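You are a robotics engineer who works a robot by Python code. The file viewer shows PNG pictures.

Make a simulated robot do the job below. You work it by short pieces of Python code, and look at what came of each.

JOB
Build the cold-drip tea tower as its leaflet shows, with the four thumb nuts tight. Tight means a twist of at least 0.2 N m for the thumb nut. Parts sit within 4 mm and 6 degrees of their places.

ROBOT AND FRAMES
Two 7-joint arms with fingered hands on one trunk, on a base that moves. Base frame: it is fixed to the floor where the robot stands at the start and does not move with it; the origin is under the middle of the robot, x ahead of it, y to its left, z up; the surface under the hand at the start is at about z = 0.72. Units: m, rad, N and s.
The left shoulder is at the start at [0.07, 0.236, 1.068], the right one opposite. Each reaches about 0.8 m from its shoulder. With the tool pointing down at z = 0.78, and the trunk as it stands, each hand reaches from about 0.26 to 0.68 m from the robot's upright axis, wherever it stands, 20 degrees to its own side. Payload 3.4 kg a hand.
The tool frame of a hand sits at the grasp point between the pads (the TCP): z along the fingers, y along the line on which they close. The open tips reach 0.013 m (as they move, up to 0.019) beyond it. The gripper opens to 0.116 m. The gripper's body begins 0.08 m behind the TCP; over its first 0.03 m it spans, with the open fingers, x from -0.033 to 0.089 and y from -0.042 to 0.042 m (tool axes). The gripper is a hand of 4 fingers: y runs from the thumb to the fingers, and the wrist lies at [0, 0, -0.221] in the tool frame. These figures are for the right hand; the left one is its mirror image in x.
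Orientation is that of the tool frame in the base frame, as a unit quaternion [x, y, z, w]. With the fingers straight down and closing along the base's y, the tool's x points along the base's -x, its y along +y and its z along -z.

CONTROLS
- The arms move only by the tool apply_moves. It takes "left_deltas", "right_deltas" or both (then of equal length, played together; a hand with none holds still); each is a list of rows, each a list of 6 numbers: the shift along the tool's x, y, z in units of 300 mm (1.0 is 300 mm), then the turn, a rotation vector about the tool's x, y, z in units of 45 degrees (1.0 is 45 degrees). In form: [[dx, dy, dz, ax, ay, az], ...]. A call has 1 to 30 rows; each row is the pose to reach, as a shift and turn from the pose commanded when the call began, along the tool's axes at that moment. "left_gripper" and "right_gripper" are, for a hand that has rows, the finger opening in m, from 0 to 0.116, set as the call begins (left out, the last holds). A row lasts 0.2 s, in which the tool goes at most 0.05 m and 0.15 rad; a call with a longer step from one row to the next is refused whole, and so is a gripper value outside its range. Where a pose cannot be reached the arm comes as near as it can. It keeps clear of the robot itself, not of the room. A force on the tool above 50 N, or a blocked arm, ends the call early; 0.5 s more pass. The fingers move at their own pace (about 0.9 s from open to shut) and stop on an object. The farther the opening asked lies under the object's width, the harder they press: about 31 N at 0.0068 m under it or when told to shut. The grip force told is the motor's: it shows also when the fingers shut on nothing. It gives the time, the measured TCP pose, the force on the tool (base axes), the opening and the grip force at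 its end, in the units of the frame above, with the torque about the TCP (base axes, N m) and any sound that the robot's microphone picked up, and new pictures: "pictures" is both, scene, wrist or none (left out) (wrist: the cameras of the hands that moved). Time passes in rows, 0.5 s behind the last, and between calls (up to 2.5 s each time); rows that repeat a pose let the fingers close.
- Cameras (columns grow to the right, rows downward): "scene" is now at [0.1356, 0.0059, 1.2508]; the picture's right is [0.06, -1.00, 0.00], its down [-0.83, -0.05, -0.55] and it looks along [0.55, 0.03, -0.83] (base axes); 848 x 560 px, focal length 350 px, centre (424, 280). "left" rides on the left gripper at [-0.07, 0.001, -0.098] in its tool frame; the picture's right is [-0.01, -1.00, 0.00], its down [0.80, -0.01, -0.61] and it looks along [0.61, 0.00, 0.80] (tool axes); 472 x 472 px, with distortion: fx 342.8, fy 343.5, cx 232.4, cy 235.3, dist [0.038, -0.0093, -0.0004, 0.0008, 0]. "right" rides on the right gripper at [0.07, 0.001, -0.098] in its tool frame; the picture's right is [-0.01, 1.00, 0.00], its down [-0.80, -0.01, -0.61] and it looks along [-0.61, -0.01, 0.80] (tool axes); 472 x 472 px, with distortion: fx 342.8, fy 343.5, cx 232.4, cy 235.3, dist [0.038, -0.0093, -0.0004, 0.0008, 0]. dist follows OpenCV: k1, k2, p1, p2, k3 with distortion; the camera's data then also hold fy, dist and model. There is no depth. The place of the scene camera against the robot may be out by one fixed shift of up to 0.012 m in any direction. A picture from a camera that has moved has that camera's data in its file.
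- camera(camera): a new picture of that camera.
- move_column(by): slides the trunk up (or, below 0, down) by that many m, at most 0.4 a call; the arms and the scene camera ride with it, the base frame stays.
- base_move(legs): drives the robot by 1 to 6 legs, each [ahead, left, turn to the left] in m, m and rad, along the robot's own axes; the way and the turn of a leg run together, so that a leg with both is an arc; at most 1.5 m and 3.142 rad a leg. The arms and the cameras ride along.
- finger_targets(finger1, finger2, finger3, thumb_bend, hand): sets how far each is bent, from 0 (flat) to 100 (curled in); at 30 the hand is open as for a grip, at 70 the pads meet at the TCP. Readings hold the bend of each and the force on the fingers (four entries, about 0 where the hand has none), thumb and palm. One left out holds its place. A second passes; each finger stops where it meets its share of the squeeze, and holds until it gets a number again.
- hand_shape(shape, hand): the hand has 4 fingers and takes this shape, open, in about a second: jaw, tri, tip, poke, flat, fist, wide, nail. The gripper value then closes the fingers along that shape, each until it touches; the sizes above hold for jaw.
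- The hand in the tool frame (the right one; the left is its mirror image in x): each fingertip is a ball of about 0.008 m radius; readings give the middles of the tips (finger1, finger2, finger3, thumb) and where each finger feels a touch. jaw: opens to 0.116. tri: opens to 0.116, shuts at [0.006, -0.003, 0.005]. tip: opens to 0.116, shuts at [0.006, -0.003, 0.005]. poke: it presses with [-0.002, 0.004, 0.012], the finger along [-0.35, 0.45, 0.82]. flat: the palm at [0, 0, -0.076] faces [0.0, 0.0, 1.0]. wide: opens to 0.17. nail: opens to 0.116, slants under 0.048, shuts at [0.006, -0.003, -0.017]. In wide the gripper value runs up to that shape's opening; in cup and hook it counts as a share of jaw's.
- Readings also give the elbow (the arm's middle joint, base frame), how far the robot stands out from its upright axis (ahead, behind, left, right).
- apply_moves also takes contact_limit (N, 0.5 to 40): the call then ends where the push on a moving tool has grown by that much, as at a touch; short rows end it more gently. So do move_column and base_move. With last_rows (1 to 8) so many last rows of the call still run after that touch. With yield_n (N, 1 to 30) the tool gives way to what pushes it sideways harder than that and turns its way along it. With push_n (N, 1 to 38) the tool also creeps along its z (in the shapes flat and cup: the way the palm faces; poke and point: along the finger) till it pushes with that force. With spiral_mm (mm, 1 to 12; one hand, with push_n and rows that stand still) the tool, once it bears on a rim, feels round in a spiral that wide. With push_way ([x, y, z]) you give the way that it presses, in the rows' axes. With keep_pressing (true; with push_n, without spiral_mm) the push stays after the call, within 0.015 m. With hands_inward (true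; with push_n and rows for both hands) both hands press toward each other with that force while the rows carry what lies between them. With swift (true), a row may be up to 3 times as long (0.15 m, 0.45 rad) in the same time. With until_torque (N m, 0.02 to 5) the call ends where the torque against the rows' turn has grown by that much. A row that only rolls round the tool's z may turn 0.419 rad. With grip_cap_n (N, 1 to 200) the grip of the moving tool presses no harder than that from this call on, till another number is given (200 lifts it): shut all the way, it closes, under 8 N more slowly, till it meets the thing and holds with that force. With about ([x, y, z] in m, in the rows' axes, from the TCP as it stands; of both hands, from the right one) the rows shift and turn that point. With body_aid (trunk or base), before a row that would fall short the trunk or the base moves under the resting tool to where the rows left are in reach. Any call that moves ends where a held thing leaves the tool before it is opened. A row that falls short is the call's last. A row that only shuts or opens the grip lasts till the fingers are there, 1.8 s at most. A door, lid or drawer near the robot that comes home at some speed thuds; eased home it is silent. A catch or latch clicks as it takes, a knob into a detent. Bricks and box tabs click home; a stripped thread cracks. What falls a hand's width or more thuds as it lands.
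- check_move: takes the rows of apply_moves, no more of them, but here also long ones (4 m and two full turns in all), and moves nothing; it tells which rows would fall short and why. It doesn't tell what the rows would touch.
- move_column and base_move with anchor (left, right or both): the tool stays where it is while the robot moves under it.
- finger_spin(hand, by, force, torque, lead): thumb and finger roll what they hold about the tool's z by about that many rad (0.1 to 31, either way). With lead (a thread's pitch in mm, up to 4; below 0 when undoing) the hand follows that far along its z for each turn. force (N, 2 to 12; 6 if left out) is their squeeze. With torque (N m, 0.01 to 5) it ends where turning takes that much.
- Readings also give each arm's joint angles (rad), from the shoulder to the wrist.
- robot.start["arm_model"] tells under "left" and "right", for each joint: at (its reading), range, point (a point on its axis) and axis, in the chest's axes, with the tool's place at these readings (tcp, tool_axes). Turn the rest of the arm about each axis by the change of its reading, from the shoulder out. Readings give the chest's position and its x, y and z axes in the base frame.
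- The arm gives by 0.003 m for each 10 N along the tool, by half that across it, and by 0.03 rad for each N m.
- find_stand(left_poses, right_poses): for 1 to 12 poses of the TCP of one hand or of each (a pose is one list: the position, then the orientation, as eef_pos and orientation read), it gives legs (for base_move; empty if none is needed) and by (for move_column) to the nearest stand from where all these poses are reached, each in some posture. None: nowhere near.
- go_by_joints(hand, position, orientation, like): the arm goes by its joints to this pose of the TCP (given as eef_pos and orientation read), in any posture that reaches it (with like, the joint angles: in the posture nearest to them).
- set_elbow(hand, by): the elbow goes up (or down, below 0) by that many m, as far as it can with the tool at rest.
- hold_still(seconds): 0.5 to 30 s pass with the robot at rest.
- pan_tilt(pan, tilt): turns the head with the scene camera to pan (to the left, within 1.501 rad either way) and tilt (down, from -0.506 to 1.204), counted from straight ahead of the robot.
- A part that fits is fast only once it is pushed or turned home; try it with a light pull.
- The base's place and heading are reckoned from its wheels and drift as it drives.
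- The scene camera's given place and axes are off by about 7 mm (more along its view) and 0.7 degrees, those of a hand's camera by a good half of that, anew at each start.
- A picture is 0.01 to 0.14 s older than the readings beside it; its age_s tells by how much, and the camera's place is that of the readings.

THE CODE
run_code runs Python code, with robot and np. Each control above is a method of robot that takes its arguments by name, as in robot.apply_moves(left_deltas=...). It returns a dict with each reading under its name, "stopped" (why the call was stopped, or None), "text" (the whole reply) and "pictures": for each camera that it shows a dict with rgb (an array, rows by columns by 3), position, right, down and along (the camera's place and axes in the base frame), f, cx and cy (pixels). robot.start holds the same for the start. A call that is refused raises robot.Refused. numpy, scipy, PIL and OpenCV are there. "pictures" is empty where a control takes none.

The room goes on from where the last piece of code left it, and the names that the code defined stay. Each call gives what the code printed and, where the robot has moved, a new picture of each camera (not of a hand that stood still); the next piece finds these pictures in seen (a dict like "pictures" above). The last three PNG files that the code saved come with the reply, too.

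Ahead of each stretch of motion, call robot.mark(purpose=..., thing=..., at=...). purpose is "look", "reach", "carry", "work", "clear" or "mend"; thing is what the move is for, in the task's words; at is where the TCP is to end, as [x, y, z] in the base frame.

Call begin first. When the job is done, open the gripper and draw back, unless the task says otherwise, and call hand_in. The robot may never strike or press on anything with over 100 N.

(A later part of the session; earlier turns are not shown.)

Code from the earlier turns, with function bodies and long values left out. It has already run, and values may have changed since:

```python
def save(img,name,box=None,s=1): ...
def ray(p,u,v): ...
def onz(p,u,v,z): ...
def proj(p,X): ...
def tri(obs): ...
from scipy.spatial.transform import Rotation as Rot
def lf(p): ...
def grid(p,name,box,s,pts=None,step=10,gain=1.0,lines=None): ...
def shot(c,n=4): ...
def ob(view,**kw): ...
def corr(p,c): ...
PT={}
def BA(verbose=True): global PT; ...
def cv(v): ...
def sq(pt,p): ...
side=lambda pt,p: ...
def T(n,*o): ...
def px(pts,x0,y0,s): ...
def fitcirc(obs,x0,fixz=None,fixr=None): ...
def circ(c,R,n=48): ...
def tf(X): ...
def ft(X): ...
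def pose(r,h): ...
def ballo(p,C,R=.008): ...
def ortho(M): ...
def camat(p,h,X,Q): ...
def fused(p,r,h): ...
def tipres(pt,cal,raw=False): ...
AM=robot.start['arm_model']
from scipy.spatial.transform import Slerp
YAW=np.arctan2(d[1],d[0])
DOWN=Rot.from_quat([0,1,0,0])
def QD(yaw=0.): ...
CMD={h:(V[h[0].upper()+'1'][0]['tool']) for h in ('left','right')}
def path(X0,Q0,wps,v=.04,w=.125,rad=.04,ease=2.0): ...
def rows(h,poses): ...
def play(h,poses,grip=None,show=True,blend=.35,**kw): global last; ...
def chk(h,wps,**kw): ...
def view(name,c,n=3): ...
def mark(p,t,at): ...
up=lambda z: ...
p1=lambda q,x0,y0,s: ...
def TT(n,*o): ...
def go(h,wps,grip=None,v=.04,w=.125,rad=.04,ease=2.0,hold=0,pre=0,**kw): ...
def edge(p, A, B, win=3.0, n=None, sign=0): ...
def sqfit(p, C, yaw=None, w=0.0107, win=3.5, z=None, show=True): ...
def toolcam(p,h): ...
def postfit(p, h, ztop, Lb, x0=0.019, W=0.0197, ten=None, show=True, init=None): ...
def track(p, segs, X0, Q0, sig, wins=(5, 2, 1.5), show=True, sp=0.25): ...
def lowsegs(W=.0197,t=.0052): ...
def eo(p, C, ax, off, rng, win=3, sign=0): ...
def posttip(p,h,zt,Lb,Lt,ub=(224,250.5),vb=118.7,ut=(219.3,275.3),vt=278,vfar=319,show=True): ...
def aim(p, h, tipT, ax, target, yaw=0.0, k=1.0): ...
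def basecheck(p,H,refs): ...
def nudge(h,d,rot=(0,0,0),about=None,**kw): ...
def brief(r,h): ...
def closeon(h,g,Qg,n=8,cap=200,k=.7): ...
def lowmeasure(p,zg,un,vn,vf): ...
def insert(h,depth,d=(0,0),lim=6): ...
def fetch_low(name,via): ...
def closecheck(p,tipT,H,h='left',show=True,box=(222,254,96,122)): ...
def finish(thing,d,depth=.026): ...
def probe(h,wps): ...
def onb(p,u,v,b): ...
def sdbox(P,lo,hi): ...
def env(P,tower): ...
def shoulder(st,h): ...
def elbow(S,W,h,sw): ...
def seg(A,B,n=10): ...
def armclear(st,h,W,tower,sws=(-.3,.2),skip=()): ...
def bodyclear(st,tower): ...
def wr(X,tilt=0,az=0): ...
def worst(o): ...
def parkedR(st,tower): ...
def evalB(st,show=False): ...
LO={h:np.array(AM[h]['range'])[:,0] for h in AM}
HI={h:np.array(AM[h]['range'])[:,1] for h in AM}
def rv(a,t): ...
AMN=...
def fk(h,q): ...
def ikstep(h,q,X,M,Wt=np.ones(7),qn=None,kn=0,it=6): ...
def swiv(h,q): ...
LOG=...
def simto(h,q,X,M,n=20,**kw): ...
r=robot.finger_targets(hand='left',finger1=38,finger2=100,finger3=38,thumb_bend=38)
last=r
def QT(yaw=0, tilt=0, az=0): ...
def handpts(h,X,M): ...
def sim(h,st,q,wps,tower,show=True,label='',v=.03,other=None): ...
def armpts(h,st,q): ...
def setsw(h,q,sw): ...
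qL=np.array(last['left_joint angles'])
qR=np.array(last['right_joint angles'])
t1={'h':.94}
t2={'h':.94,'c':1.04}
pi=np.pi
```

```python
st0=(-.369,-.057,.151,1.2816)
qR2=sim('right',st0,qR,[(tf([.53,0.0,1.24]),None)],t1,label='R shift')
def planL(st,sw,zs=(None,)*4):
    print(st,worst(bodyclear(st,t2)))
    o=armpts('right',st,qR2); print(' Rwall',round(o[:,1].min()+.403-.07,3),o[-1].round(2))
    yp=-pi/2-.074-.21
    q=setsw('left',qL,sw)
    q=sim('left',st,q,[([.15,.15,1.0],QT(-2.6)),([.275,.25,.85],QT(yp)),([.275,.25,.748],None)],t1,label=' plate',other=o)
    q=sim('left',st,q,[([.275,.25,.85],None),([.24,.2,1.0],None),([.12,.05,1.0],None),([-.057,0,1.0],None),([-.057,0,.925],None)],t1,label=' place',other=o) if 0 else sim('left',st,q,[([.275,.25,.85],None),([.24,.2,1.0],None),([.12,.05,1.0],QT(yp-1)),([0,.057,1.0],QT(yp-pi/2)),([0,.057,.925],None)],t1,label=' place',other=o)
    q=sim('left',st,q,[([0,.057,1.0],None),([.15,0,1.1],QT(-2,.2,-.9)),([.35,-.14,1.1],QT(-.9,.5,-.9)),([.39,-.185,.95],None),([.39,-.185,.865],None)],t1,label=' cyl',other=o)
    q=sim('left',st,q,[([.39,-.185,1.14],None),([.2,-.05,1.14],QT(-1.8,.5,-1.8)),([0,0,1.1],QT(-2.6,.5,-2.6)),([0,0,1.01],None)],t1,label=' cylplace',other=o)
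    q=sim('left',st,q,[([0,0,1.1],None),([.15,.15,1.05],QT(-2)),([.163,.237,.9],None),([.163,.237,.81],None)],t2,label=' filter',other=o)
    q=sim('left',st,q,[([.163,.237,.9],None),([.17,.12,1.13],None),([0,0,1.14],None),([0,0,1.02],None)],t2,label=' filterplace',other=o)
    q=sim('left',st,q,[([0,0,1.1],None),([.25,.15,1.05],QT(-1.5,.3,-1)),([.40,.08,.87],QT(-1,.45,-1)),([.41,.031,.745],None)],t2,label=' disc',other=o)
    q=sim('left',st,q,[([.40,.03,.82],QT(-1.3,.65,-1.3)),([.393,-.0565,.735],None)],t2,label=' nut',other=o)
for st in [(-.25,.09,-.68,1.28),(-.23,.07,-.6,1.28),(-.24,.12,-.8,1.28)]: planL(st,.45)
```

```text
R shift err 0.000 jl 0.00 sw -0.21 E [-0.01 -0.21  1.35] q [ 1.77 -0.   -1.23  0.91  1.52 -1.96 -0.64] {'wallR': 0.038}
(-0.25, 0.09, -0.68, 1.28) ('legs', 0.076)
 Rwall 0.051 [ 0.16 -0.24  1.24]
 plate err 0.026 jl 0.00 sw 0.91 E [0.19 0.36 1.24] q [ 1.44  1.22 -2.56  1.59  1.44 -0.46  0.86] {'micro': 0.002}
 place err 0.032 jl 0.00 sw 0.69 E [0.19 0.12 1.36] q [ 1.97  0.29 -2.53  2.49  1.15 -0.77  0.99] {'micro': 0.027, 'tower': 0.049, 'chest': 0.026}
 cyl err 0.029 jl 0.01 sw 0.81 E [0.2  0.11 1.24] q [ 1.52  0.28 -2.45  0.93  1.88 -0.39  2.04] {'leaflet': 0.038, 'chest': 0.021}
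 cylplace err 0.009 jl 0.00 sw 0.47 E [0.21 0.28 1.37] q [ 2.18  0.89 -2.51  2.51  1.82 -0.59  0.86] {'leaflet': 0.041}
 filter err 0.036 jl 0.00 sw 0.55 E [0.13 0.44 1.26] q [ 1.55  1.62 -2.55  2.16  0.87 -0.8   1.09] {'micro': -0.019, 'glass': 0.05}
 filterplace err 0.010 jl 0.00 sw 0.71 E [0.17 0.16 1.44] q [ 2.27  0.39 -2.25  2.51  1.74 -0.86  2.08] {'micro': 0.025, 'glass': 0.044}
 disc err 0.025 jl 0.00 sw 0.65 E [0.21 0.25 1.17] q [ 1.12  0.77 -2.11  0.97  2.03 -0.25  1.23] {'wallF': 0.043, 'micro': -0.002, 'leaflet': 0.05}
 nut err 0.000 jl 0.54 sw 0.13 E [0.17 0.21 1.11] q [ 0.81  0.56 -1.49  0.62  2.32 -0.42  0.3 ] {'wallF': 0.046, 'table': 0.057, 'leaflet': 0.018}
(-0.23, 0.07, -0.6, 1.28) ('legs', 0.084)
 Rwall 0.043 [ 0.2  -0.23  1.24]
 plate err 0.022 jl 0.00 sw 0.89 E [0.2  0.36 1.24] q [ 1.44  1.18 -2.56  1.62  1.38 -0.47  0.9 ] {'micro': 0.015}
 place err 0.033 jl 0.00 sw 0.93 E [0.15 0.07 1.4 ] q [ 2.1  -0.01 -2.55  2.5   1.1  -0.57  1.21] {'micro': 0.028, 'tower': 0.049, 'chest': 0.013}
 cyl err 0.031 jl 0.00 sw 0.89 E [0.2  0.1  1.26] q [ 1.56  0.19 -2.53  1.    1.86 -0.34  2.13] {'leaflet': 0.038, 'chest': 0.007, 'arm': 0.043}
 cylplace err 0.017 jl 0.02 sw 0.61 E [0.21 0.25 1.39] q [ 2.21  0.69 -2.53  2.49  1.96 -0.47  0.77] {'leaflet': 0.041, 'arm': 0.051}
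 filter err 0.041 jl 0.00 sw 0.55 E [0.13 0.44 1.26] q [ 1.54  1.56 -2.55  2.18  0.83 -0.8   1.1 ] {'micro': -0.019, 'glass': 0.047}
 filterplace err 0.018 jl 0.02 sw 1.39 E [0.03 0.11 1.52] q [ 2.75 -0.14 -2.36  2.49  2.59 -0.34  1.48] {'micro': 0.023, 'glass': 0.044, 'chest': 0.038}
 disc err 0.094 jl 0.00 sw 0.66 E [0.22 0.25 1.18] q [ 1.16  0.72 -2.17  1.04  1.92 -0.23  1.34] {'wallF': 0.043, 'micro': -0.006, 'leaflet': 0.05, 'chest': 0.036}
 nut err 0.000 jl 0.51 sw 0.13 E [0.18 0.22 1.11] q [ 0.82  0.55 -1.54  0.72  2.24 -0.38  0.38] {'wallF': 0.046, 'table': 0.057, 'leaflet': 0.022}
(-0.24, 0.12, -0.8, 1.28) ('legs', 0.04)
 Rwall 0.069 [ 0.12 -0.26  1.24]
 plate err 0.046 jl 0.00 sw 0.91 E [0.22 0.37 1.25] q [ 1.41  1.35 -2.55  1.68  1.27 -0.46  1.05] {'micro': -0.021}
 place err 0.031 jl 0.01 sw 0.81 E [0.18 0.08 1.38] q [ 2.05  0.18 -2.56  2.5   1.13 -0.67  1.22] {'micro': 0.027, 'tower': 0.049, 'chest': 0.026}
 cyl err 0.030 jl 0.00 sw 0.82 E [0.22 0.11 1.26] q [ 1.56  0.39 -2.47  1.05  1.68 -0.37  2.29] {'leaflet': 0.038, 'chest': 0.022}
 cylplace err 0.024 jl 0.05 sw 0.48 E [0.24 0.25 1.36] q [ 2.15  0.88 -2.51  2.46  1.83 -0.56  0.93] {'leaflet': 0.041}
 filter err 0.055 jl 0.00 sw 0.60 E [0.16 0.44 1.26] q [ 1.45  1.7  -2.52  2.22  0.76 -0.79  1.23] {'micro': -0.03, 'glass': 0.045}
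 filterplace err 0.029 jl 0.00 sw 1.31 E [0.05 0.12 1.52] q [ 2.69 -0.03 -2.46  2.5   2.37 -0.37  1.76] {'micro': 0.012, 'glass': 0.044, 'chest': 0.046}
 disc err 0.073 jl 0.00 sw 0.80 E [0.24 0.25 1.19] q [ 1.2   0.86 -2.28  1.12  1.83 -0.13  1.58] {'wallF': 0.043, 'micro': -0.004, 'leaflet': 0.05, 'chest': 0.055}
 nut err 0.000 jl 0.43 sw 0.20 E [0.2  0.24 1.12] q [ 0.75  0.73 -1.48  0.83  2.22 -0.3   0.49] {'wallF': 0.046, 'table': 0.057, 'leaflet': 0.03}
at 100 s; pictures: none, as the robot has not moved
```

```python
def planL(st,ytr=0.0,sw=None):
    print(st,worst(bodyclear(st,t2)))
    qR2=sim('right',st0,qR,[(tf([.53,ytr,1.24]),None)],t1,show=False)
    o=armpts('right',st,qR2); print(' Rwall',round(o[:,1].min()+.403-.07,3),o[-1].round(2))
    yp=-pi-.074+.21
    q=qL if sw is None else setsw('left',qL,sw)
    q=sim('left',st,q,[([.15,.10,1.02],QT(-3.1)),([.30,.18,.92],QT(yp)),([.32,.19,.85],QT(yp)),([.32,.19,.748],None)],t1,label=' plate',other=o)
    q=sim('left',st,q,[([.32,.19,.80],None),([.31,.15,.92],None),([.29,.13,1.03],None),([.15,0,1.03],None),([0,-.057,.99],None),([0,-.057,.925],None)],t1,label=' place',other=o)
    q=sim('left',st,q,[([0,-.057,1.0],None),([.15,-.05,1.05],QT(-2.2,.2,-.9)),([.35,-.14,1.06],QT(-.9,.5,-.9)),([.39,-.185,.95],None),([.39,-.185,.865],None)],t1,label=' cyl',other=o)
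    q=sim('left',st,q,[([.39,-.185,1.14],None),([.2,-.05,1.14],QT(-1.8,.5,-1.8)),([0,0,1.1],QT(-2.8,.5,-2.8)),([0,0,1.01],None)],t1,label=' cylplace',other=o)
    q=sim('left',st,q,[([0,0,1.1],None),([.12,.12,1.05],QT(-3.6,.4,-3.6)),([.163,.237,.9],QT(-4.3,.4,-4.3)),([.163,.237,.81],None)],t2,label=' filter',other=o)
    q=sim('left',st,q,[([.163,.237,.9],None),([.14,.12,1.13],QT(-3.8,.4,-3.8)),([0,0,1.14],QT(-3.3,.4,-3.3)),([0,0,1.02],None)],t2,label=' filterplace',other=o)
    q=sim('left',st,q,[([0,0,1.1],None),([.28,.05,1.1],QT(-1.8,.2,-1.5)),([.40,.05,.95],QT(-1,.45,-1)),([.41,.031,.745],None)],t2,label=' disc',other=o)
    q=sim('left',st,q,[([.40,.03,.82],QT(-1.3,.65,-1.3)),([.393,-.0565,.735],None)],t2,label=' nut',other=o)
for st in [(-.25,.085,-.55,1.25),(-.27,.075,-.55,1.25),(-.28,.07,-.6,1.23)]: planL(st)
planL((-.27,.075,-.55,1.25),sw=.1)
```

```text
(-0.25, 0.085, -0.55, 1.25) ('chest_glass', 0.078)
 Rwall 0.066 [ 0.2  -0.19  1.21]
 plate err 0.000 jl 0.07 sw 0.31 E [0.16 0.37 1.16] q [ 1.    1.05 -1.71  1.4   1.37 -0.91 -0.45] {'micro': 0.038}
 place err 0.000 jl 0.29 sw -0.13 E [0.19 0.18 1.18] q [ 1.31  0.37 -1.72  2.14  1.23 -1.5   0.91] {'micro': 0.053, 'leaflet': 0.053, 'tower': 0.049}
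 cyl err 0.000 jl 0.29 sw -0.23 E [0.16 0.15 1.14] q [ 1.15  0.22 -1.4   0.77  1.11 -0.84  1.83] {'leaflet': 0.038, 'arm': -0.009}
 cylplace err 0.000 jl 0.13 sw -0.26 E [0.18 0.33 1.17] q [ 1.08  0.9  -1.27  2.37  1.67 -1.39  0.72] {'leaflet': 0.041, 'arm': 0.024}
 filter err 0.000 jl 0.12 sw 0.10 E [0.13 0.42 1.16] q [ 0.74  1.22 -1.45  1.99  1.12 -1.49 -1.33] {'micro': 0.02, 'glass': 0.051}
 filterplace err 0.000 jl 0.01 sw -0.05 E [0.21 0.27 1.23] q [ 1.46  0.71 -1.57  2.25  1.85 -1.43  0.33] {'micro': 0.02, 'glass': 0.036}
 disc err 0.000 jl 0.26 sw 0.22 E [0.18 0.28 1.13] q [ 1.    0.7  -1.68  0.96  1.58 -0.5   1.35] {'wallF': 0.043, 'leaflet': 0.054}
 nut err 0.000 jl 0.56 sw -0.09 E [0.15 0.22 1.09] q [ 0.86  0.43 -1.37  0.59  1.99 -0.52  0.47] {'wallF': 0.046, 'table': 0.057, 'leaflet': 0.019}
(-0.27, 0.075, -0.55, 1.25) ('chest_glass', 0.087)
 Rwall 0.056 [ 0.18 -0.2   1.21]
 plate err 0.000 jl 0.09 sw 0.32 E [0.14 0.36 1.16] q [ 1.    1.03 -1.7   1.3   1.43 -0.91 -0.55] {'micro': 0.046}
 place err 0.000 jl 0.29 sw -0.11 E [0.17 0.19 1.18] q [ 1.31  0.45 -1.72  2.16  1.24 -1.49  0.85] {'leaflet': 0.053, 'tower': 0.049}
 cyl err 0.000 jl 0.28 sw -0.23 E [0.14 0.13 1.15] q [ 1.16  0.2  -1.39  0.66  1.18 -0.81  1.72] {'leaflet': 0.038, 'arm': 0.004}
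 cylplace err 0.000 jl 0.15 sw -0.23 E [0.16 0.33 1.18] q [ 1.08  0.96 -1.26  2.35  1.71 -1.39  0.63] {'leaflet': 0.041, 'arm': 0.043}
 filter err 0.000 jl 0.11 sw 0.13 E [0.11 0.41 1.17] q [ 0.76  1.24 -1.45  1.93  1.14 -1.47 -1.4 ] {'micro': 0.029, 'glass': 0.051}
 filterplace err 0.000 jl 0.00 sw -0.01 E [0.19 0.27 1.24] q [ 1.51  0.78 -1.61  2.24  1.88 -1.43  0.25] {'micro': 0.029, 'glass': 0.036}
 disc err 0.000 jl 0.27 sw 0.23 E [0.16 0.26 1.12] q [ 1.    0.65 -1.66  0.82  1.75 -0.52  1.15] {'wallF': 0.043, 'leaflet': 0.049}
 nut err 0.001 jl 0.15 sw 2.97 E [0.12 0.16 1.09] q [ 0.9   0.25 -1.26  0.18  2.14 -0.67  0.15] {'wallF': 0.046, 'table': 0.057, 'leaflet': -0.003}
(-0.28, 0.07, -0.6, 1.23) ('chest_glass', 0.078)
 Rwall 0.043 [ 0.15 -0.23  1.19]
 plate err 0.000 jl 0.06 sw 0.36 E [0.14 0.36 1.16] q [ 1.04  1.15 -1.71  1.37  1.46 -0.91 -0.56] {'micro': 0.044}
 place err 0.000 jl 0.23 sw -0.09 E [0.18 0.19 1.17] q [ 1.35  0.55 -1.69  2.23  1.29 -1.5   0.86] {'leaflet': 0.053, 'tower': 0.049}
 cyl err 0.000 jl 0.23 sw -0.15 E [0.16 0.14 1.14] q [ 1.19  0.37 -1.43  0.83  1.2  -0.85  1.8 ] {'leaflet': 0.038, 'arm': 0.029}
 cylplace err 0.000 jl 0.12 sw -0.17 E [0.16 0.34 1.18] q [ 1.15  1.09 -1.25  2.39  1.81 -1.38  0.62] {'leaflet': 0.041}
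 filter err 0.000 jl 0.10 sw 0.20 E [0.11 0.41 1.17] q [ 0.8   1.36 -1.46  1.99  1.19 -1.45 -1.41] {'micro': 0.033, 'glass': 0.051}
 filterplace err 0.000 jl 0.01 sw 0.18 E [0.18 0.27 1.27] q [ 1.82  0.86 -1.84  2.29  2.04 -1.31  0.18] {'micro': 0.033, 'glass': 0.036}
 disc err 0.000 jl 0.23 sw 0.48 E [0.17 0.26 1.14] q [ 1.17  0.77 -1.95  0.95  1.96 -0.44  1.16] {'wallF': 0.043, 'leaflet': 0.05}
 nut err 0.000 jl 0.59 sw 0.15 E [0.14 0.21 1.09] q [ 0.95  0.55 -1.56  0.62  2.27 -0.53  0.38] {'wallF': 0.046, 'table': 0.057, 'leaflet': 0.016}
(-0.27, 0.075, -0.55, 1.25) ('chest_glass', 0.087)
 Rwall 0.056 [ 0.18 -0.2   1.21]
 plate err 0.000 jl 0.09 sw 0.51 E [0.16 0.34 1.18] q [ 1.22  1.   -2.02  1.3   1.57 -0.8  -0.54] {'micro': 0.058}
 place err 0.000 jl 0.29 sw 0.16 E [0.18 0.17 1.24] q [ 1.57  0.39 -1.93  2.16  1.37 -1.27  0.91] {'leaflet': 0.053, 'tower': 0.049}
 cyl err 0.000 jl 0.28 sw 0.09 E [0.15 0.13 1.17] q [ 1.27  0.21 -1.71  0.66  1.46 -0.72  1.75] {'leaflet': 0.038, 'arm': 0.004}
 cylplace err 0.000 jl 0.15 sw -0.03 E [0.17 0.33 1.23] q [ 1.43  0.99 -1.61  2.35  1.82 -1.21  0.59] {'leaflet': 0.041, 'arm': 0.043}
 filter err 0.000 jl 0.15 sw 0.26 E [0.13 0.4  1.19] q [ 1.1   1.23 -1.84  1.93  1.22 -1.38 -1.36] {'micro': 0.04, 'glass': 0.051}
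 filterplace err 0.000 jl 0.01 sw 0.00 E [0.19 0.27 1.24] q [ 1.52  0.78 -1.62  2.24  1.88 -1.42  0.24] {'micro': 0.04, 'glass': 0.036}
 disc err 0.000 jl 0.27 sw 0.24 E [0.16 0.26 1.12] q [ 1.01  0.65 -1.68  0.82  1.76 -0.51  1.15] {'wallF': 0.043, 'leaflet': 0.049}
 nut err 0.001 jl 0.15 sw 2.99 E [0.12 0.16 1.09] q [ 0.91  0.25 -1.27  0.18  2.15 -0.66  0.15] {'wallF': 0.046, 'table': 0.057, 'leaflet': -0.003}
at 100 s; pictures: none, as the robot has not moved
```

```python
CMD['right']=pose(last,'right')
Xr,Qr=CMD['right']; tg=np.array([.52,-.01,Xr[2]])
mark('clear','right arm away from the wall',tg)
r=go('right',[(tg,Qr)],v=.035,ease=1.5)
mark('reach','middle plate',ft([.32,.19,.748]))
r=robot.pan_tilt(pan=.45,tilt=1.05); last=r; s18=view('S18','scene')
def stand_now(r=None):
    r=r or last; x,y,th=r['robot x, y, heading']; p=tf([x,y,0]); return (p[0],p[1],th-YAW,r['chest position'][2])
def leg(st1):
    a,b,th,_=stand_now(); d=np.array([st1[0]-a,st1[1]-b,0]); dt=st1[2]-th
    v=Rot.from_euler('z',-th-dt/2).apply(d)/np.sinc(dt/2/np.pi); return [float(v[0]),float(v[1]),float(dt)]
print(stand_now(),leg((-.27,.08,-.6)))
r=robot.base_move(legs=[leg((-.27,.08,-.6))]); last=r; brief(r,'left'); brief(r,'right'); print(stand_now())
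s19=view('S19','scene'); l19=view('L19','left'); r19=view('R19','right')
grid(s19,'a.png',(0,0,848,560),1.8,step=40,gain=1.2,pts=proj(s19,list(PT.values())))
```

```text
right t 102.5 tab [0.1431 0.0105 1.2403] lean [-0.002 -0.002] yaw 0.149 F [0.5, 0.8, -0.2] T [-0.01, -0.01, 0.02] gap 0.1159 ff [0.1, 0.0, 0.1, 0.0, 0.0, 0.1]
   q [1.885, 0.103, -1.442, 1.042, 1.766, -1.864, -0.583] elbow(tab) [-0.005 -0.242  1.374] chest [0.0041, 0.0005, 1.2827]
(np.float64(-0.3680537350267798), np.float64(-0.05836711511983323), np.float64(0.15029660743942916), 1.2827) [0.06627859659476869, 0.16048418532757747, -0.7502966074394292]
left t 106.2 tab [ 0.0162 -0.0111  0.9848] lean [-0.002 -0.006] yaw 2.404 F [0.1, 0.6, -0.1] T [-0.02, 0.01, 0.01] gap 0.0928 ff [0.1, 0.0, 0.1, 0.0, 0.0, 0.0]
   q [1.316, 0.7, -1.648, 2.367, 1.257, -1.541, -0.042] elbow(tab) [0.186 0.241 1.224] chest [0.1203, 0.1162, 1.283]
right t 106.2 tab [ 0.1531 -0.2183  1.2416] lean [-0.002 -0.002] yaw -0.587 F [-0.3, 0.2, 0.0] T [-0.01, -0.04, 0.0] gap 0.1159 ff [0.0, 0.0, 0.0, 0.1, 0.0, 0.0]
   q [1.885, 0.106, -1.442, 1.047, 1.768, -1.864, -0.579] elbow(tab) [-0.131 -0.305  1.372] chest [0.1203, 0.1162, 1.283]
(np.float64(-0.2745039157123972), np.float64(0.07199791587485634), np.float64(-0.5887033925605708), 1.283)
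at 106 s; pictures: scene, right, left, a.png
```

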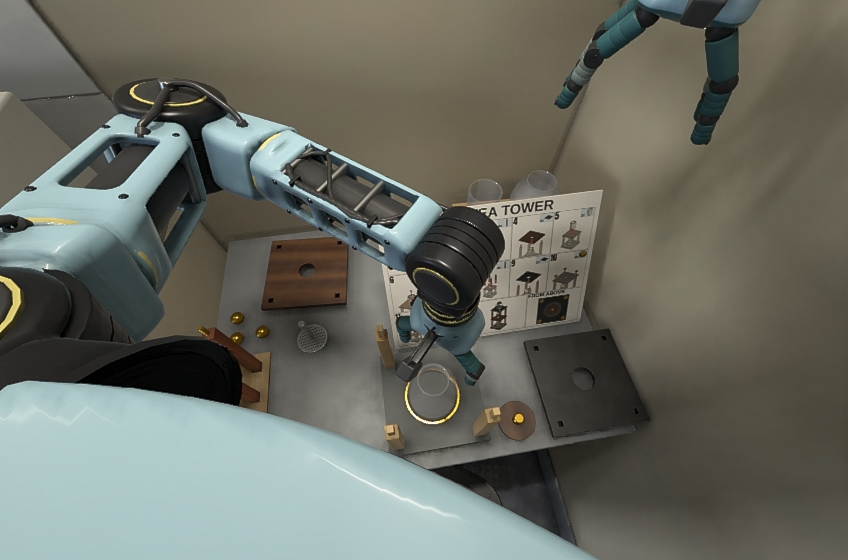

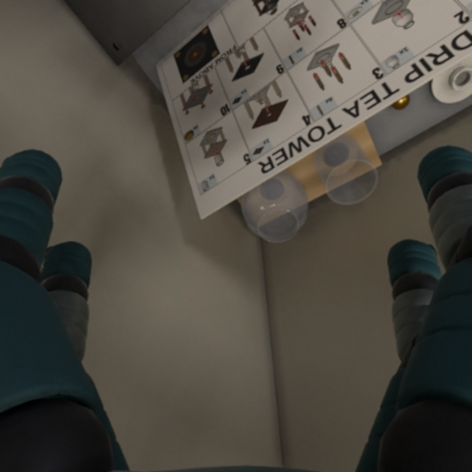

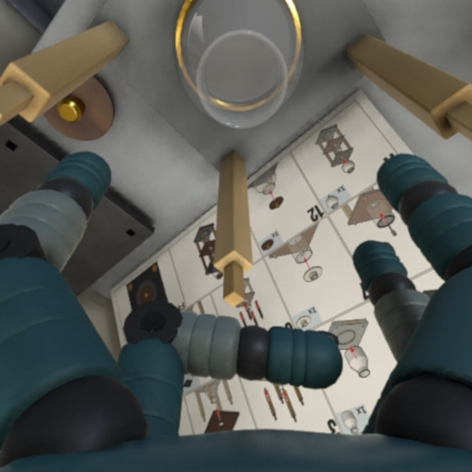

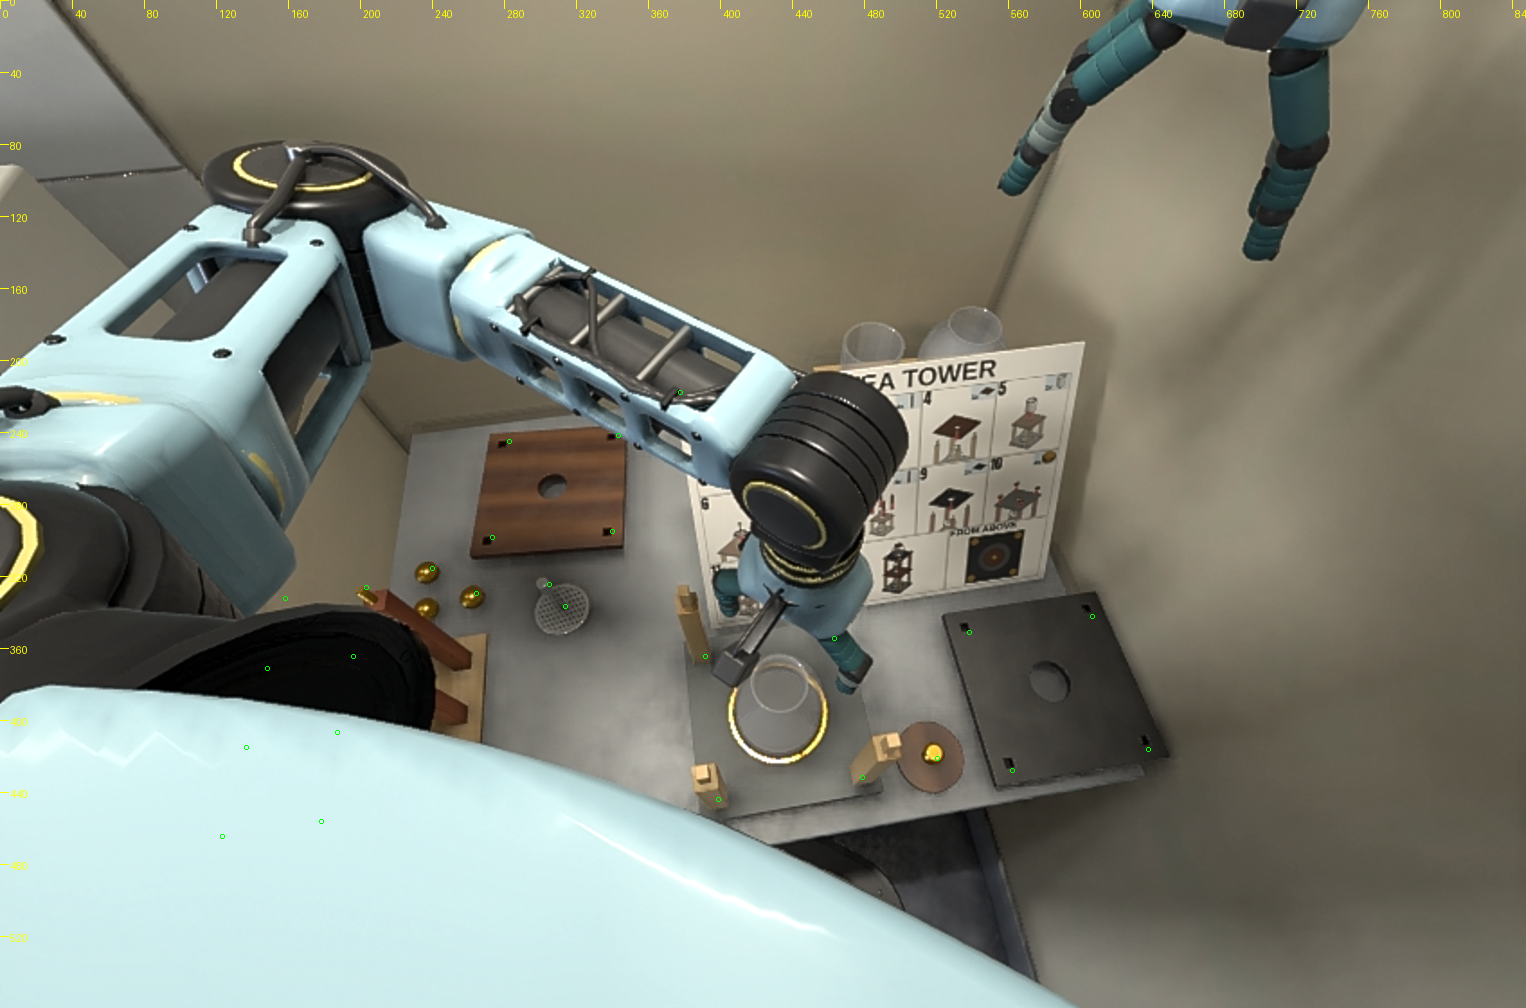

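```python
grid(s19,'a.png',(215,225,365,360),10,step=10,gain=1.4,pts=proj(s19,list(PT.values())))
grid(s19,'b.png',(370,310,660,460),5.5,step=10,gain=1.4,pts=proj(s19,list(PT.values())))
grid(l19,'c.png',(0,20,280,320),5,step=10,gain=1.3,pts=proj(l19,list(PT.values())))
```

```text
at 106 s; pictures: a.png, b.png, c.png
```

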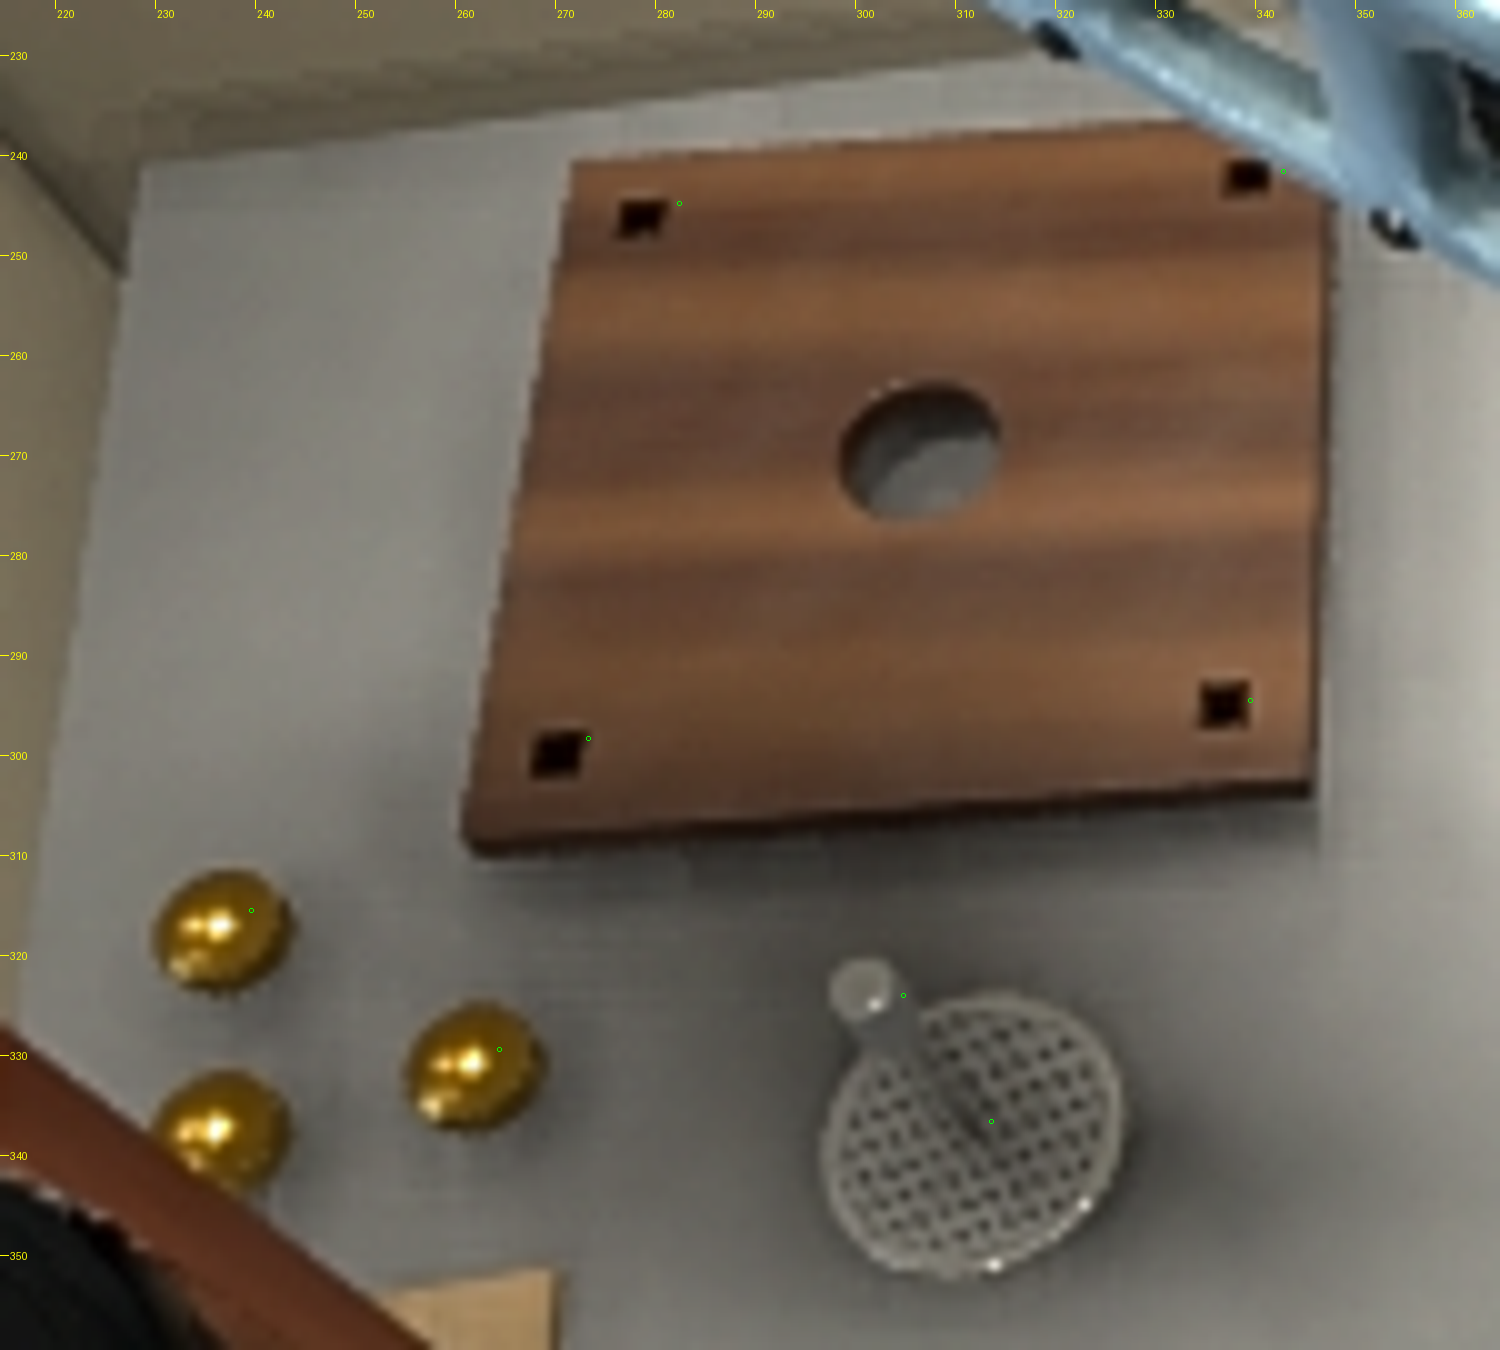

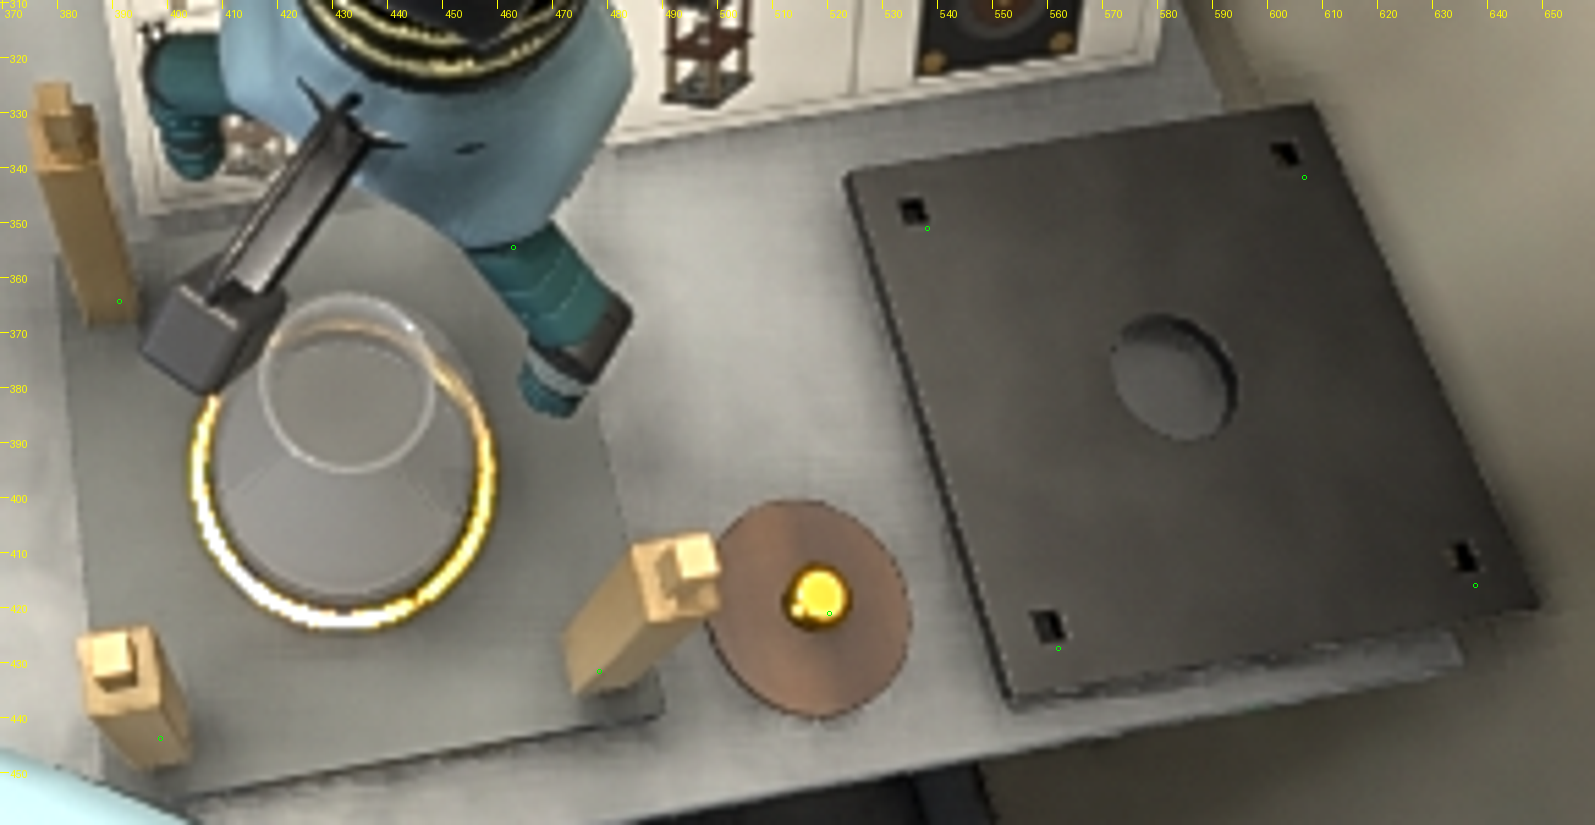

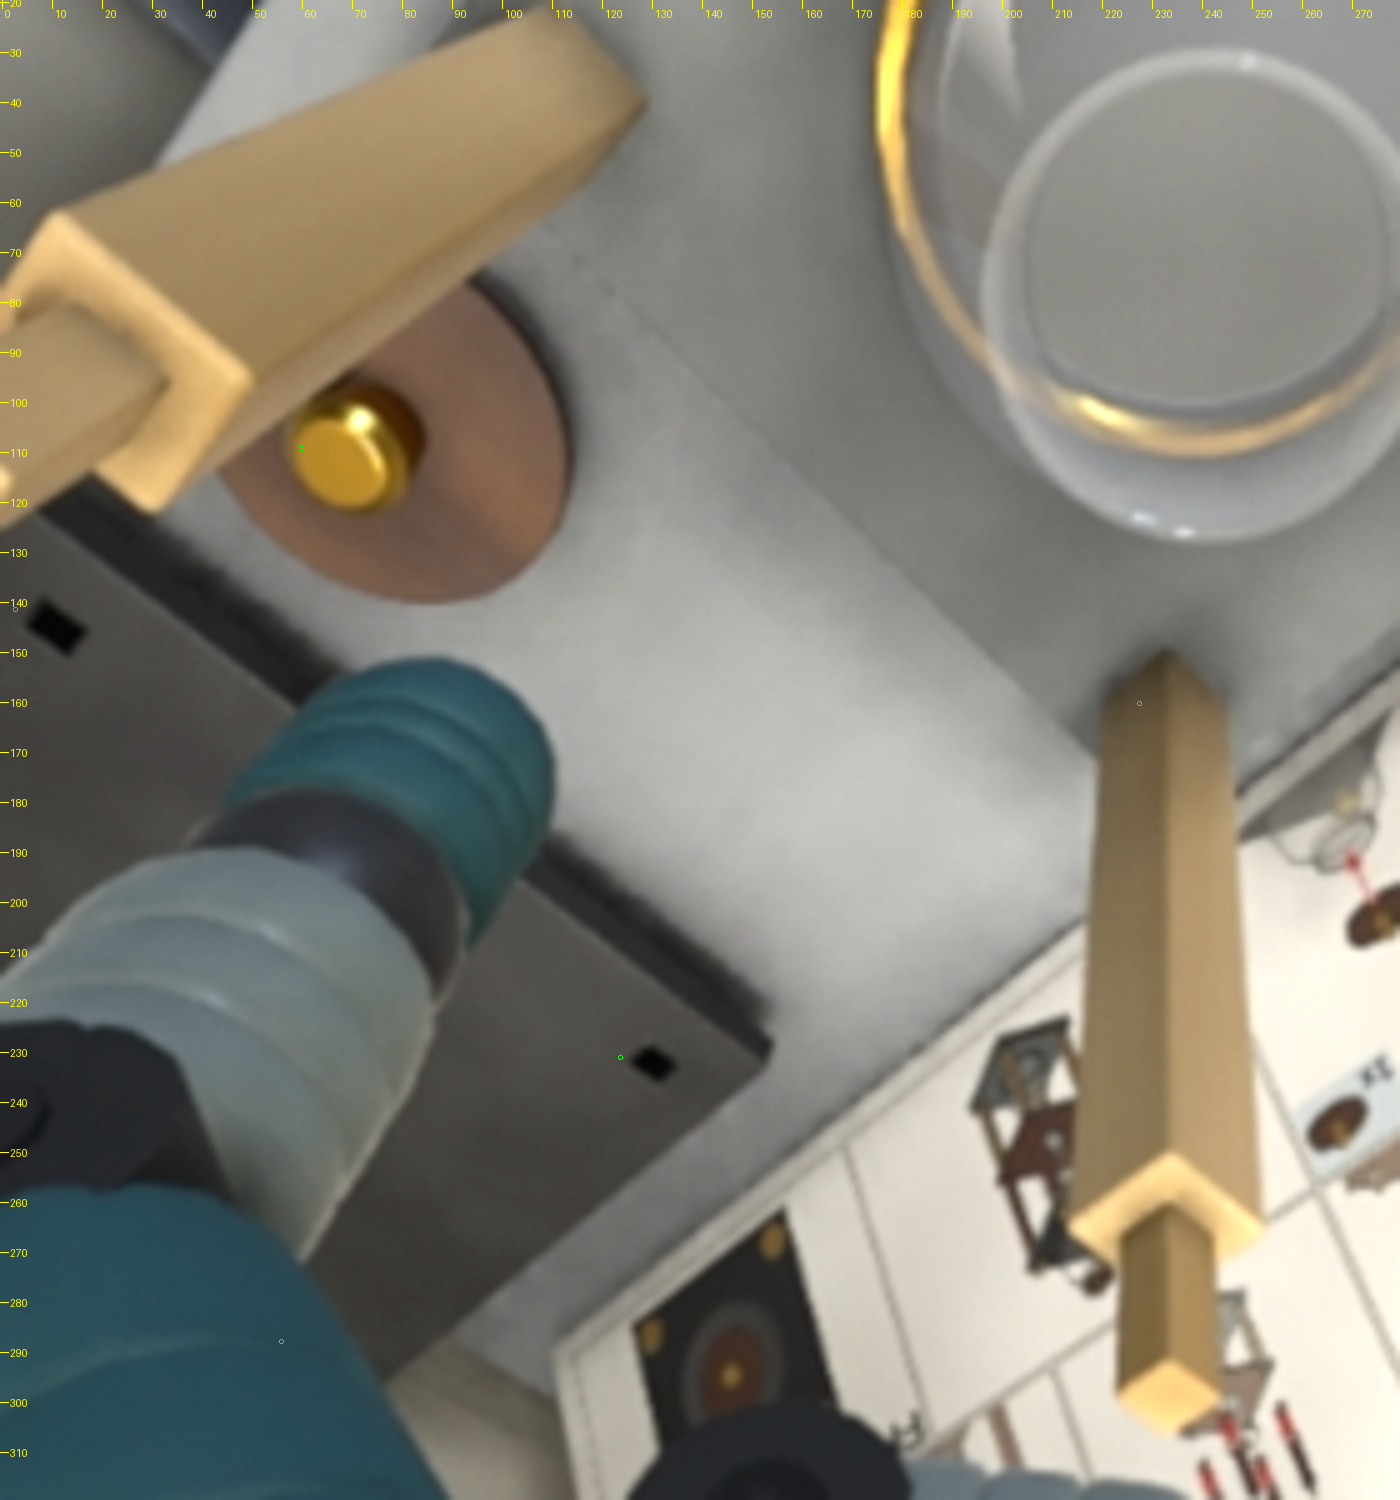

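```python
grid(r19,'a.png',(190,50,472,260),5.5,step=10,gain=1.7,pts=proj(r19,list(PT.values())))
grid(s19,'b.png',(440,160,620,230),8,step=10,gain=1.4)
grid(r19,'c.png',(80,0,260,100),8,step=10,gain=1.7,pts=proj(r19,list(PT.values())))
```

```text
at 106 s; pictures: a.png, b.png, c.png
```

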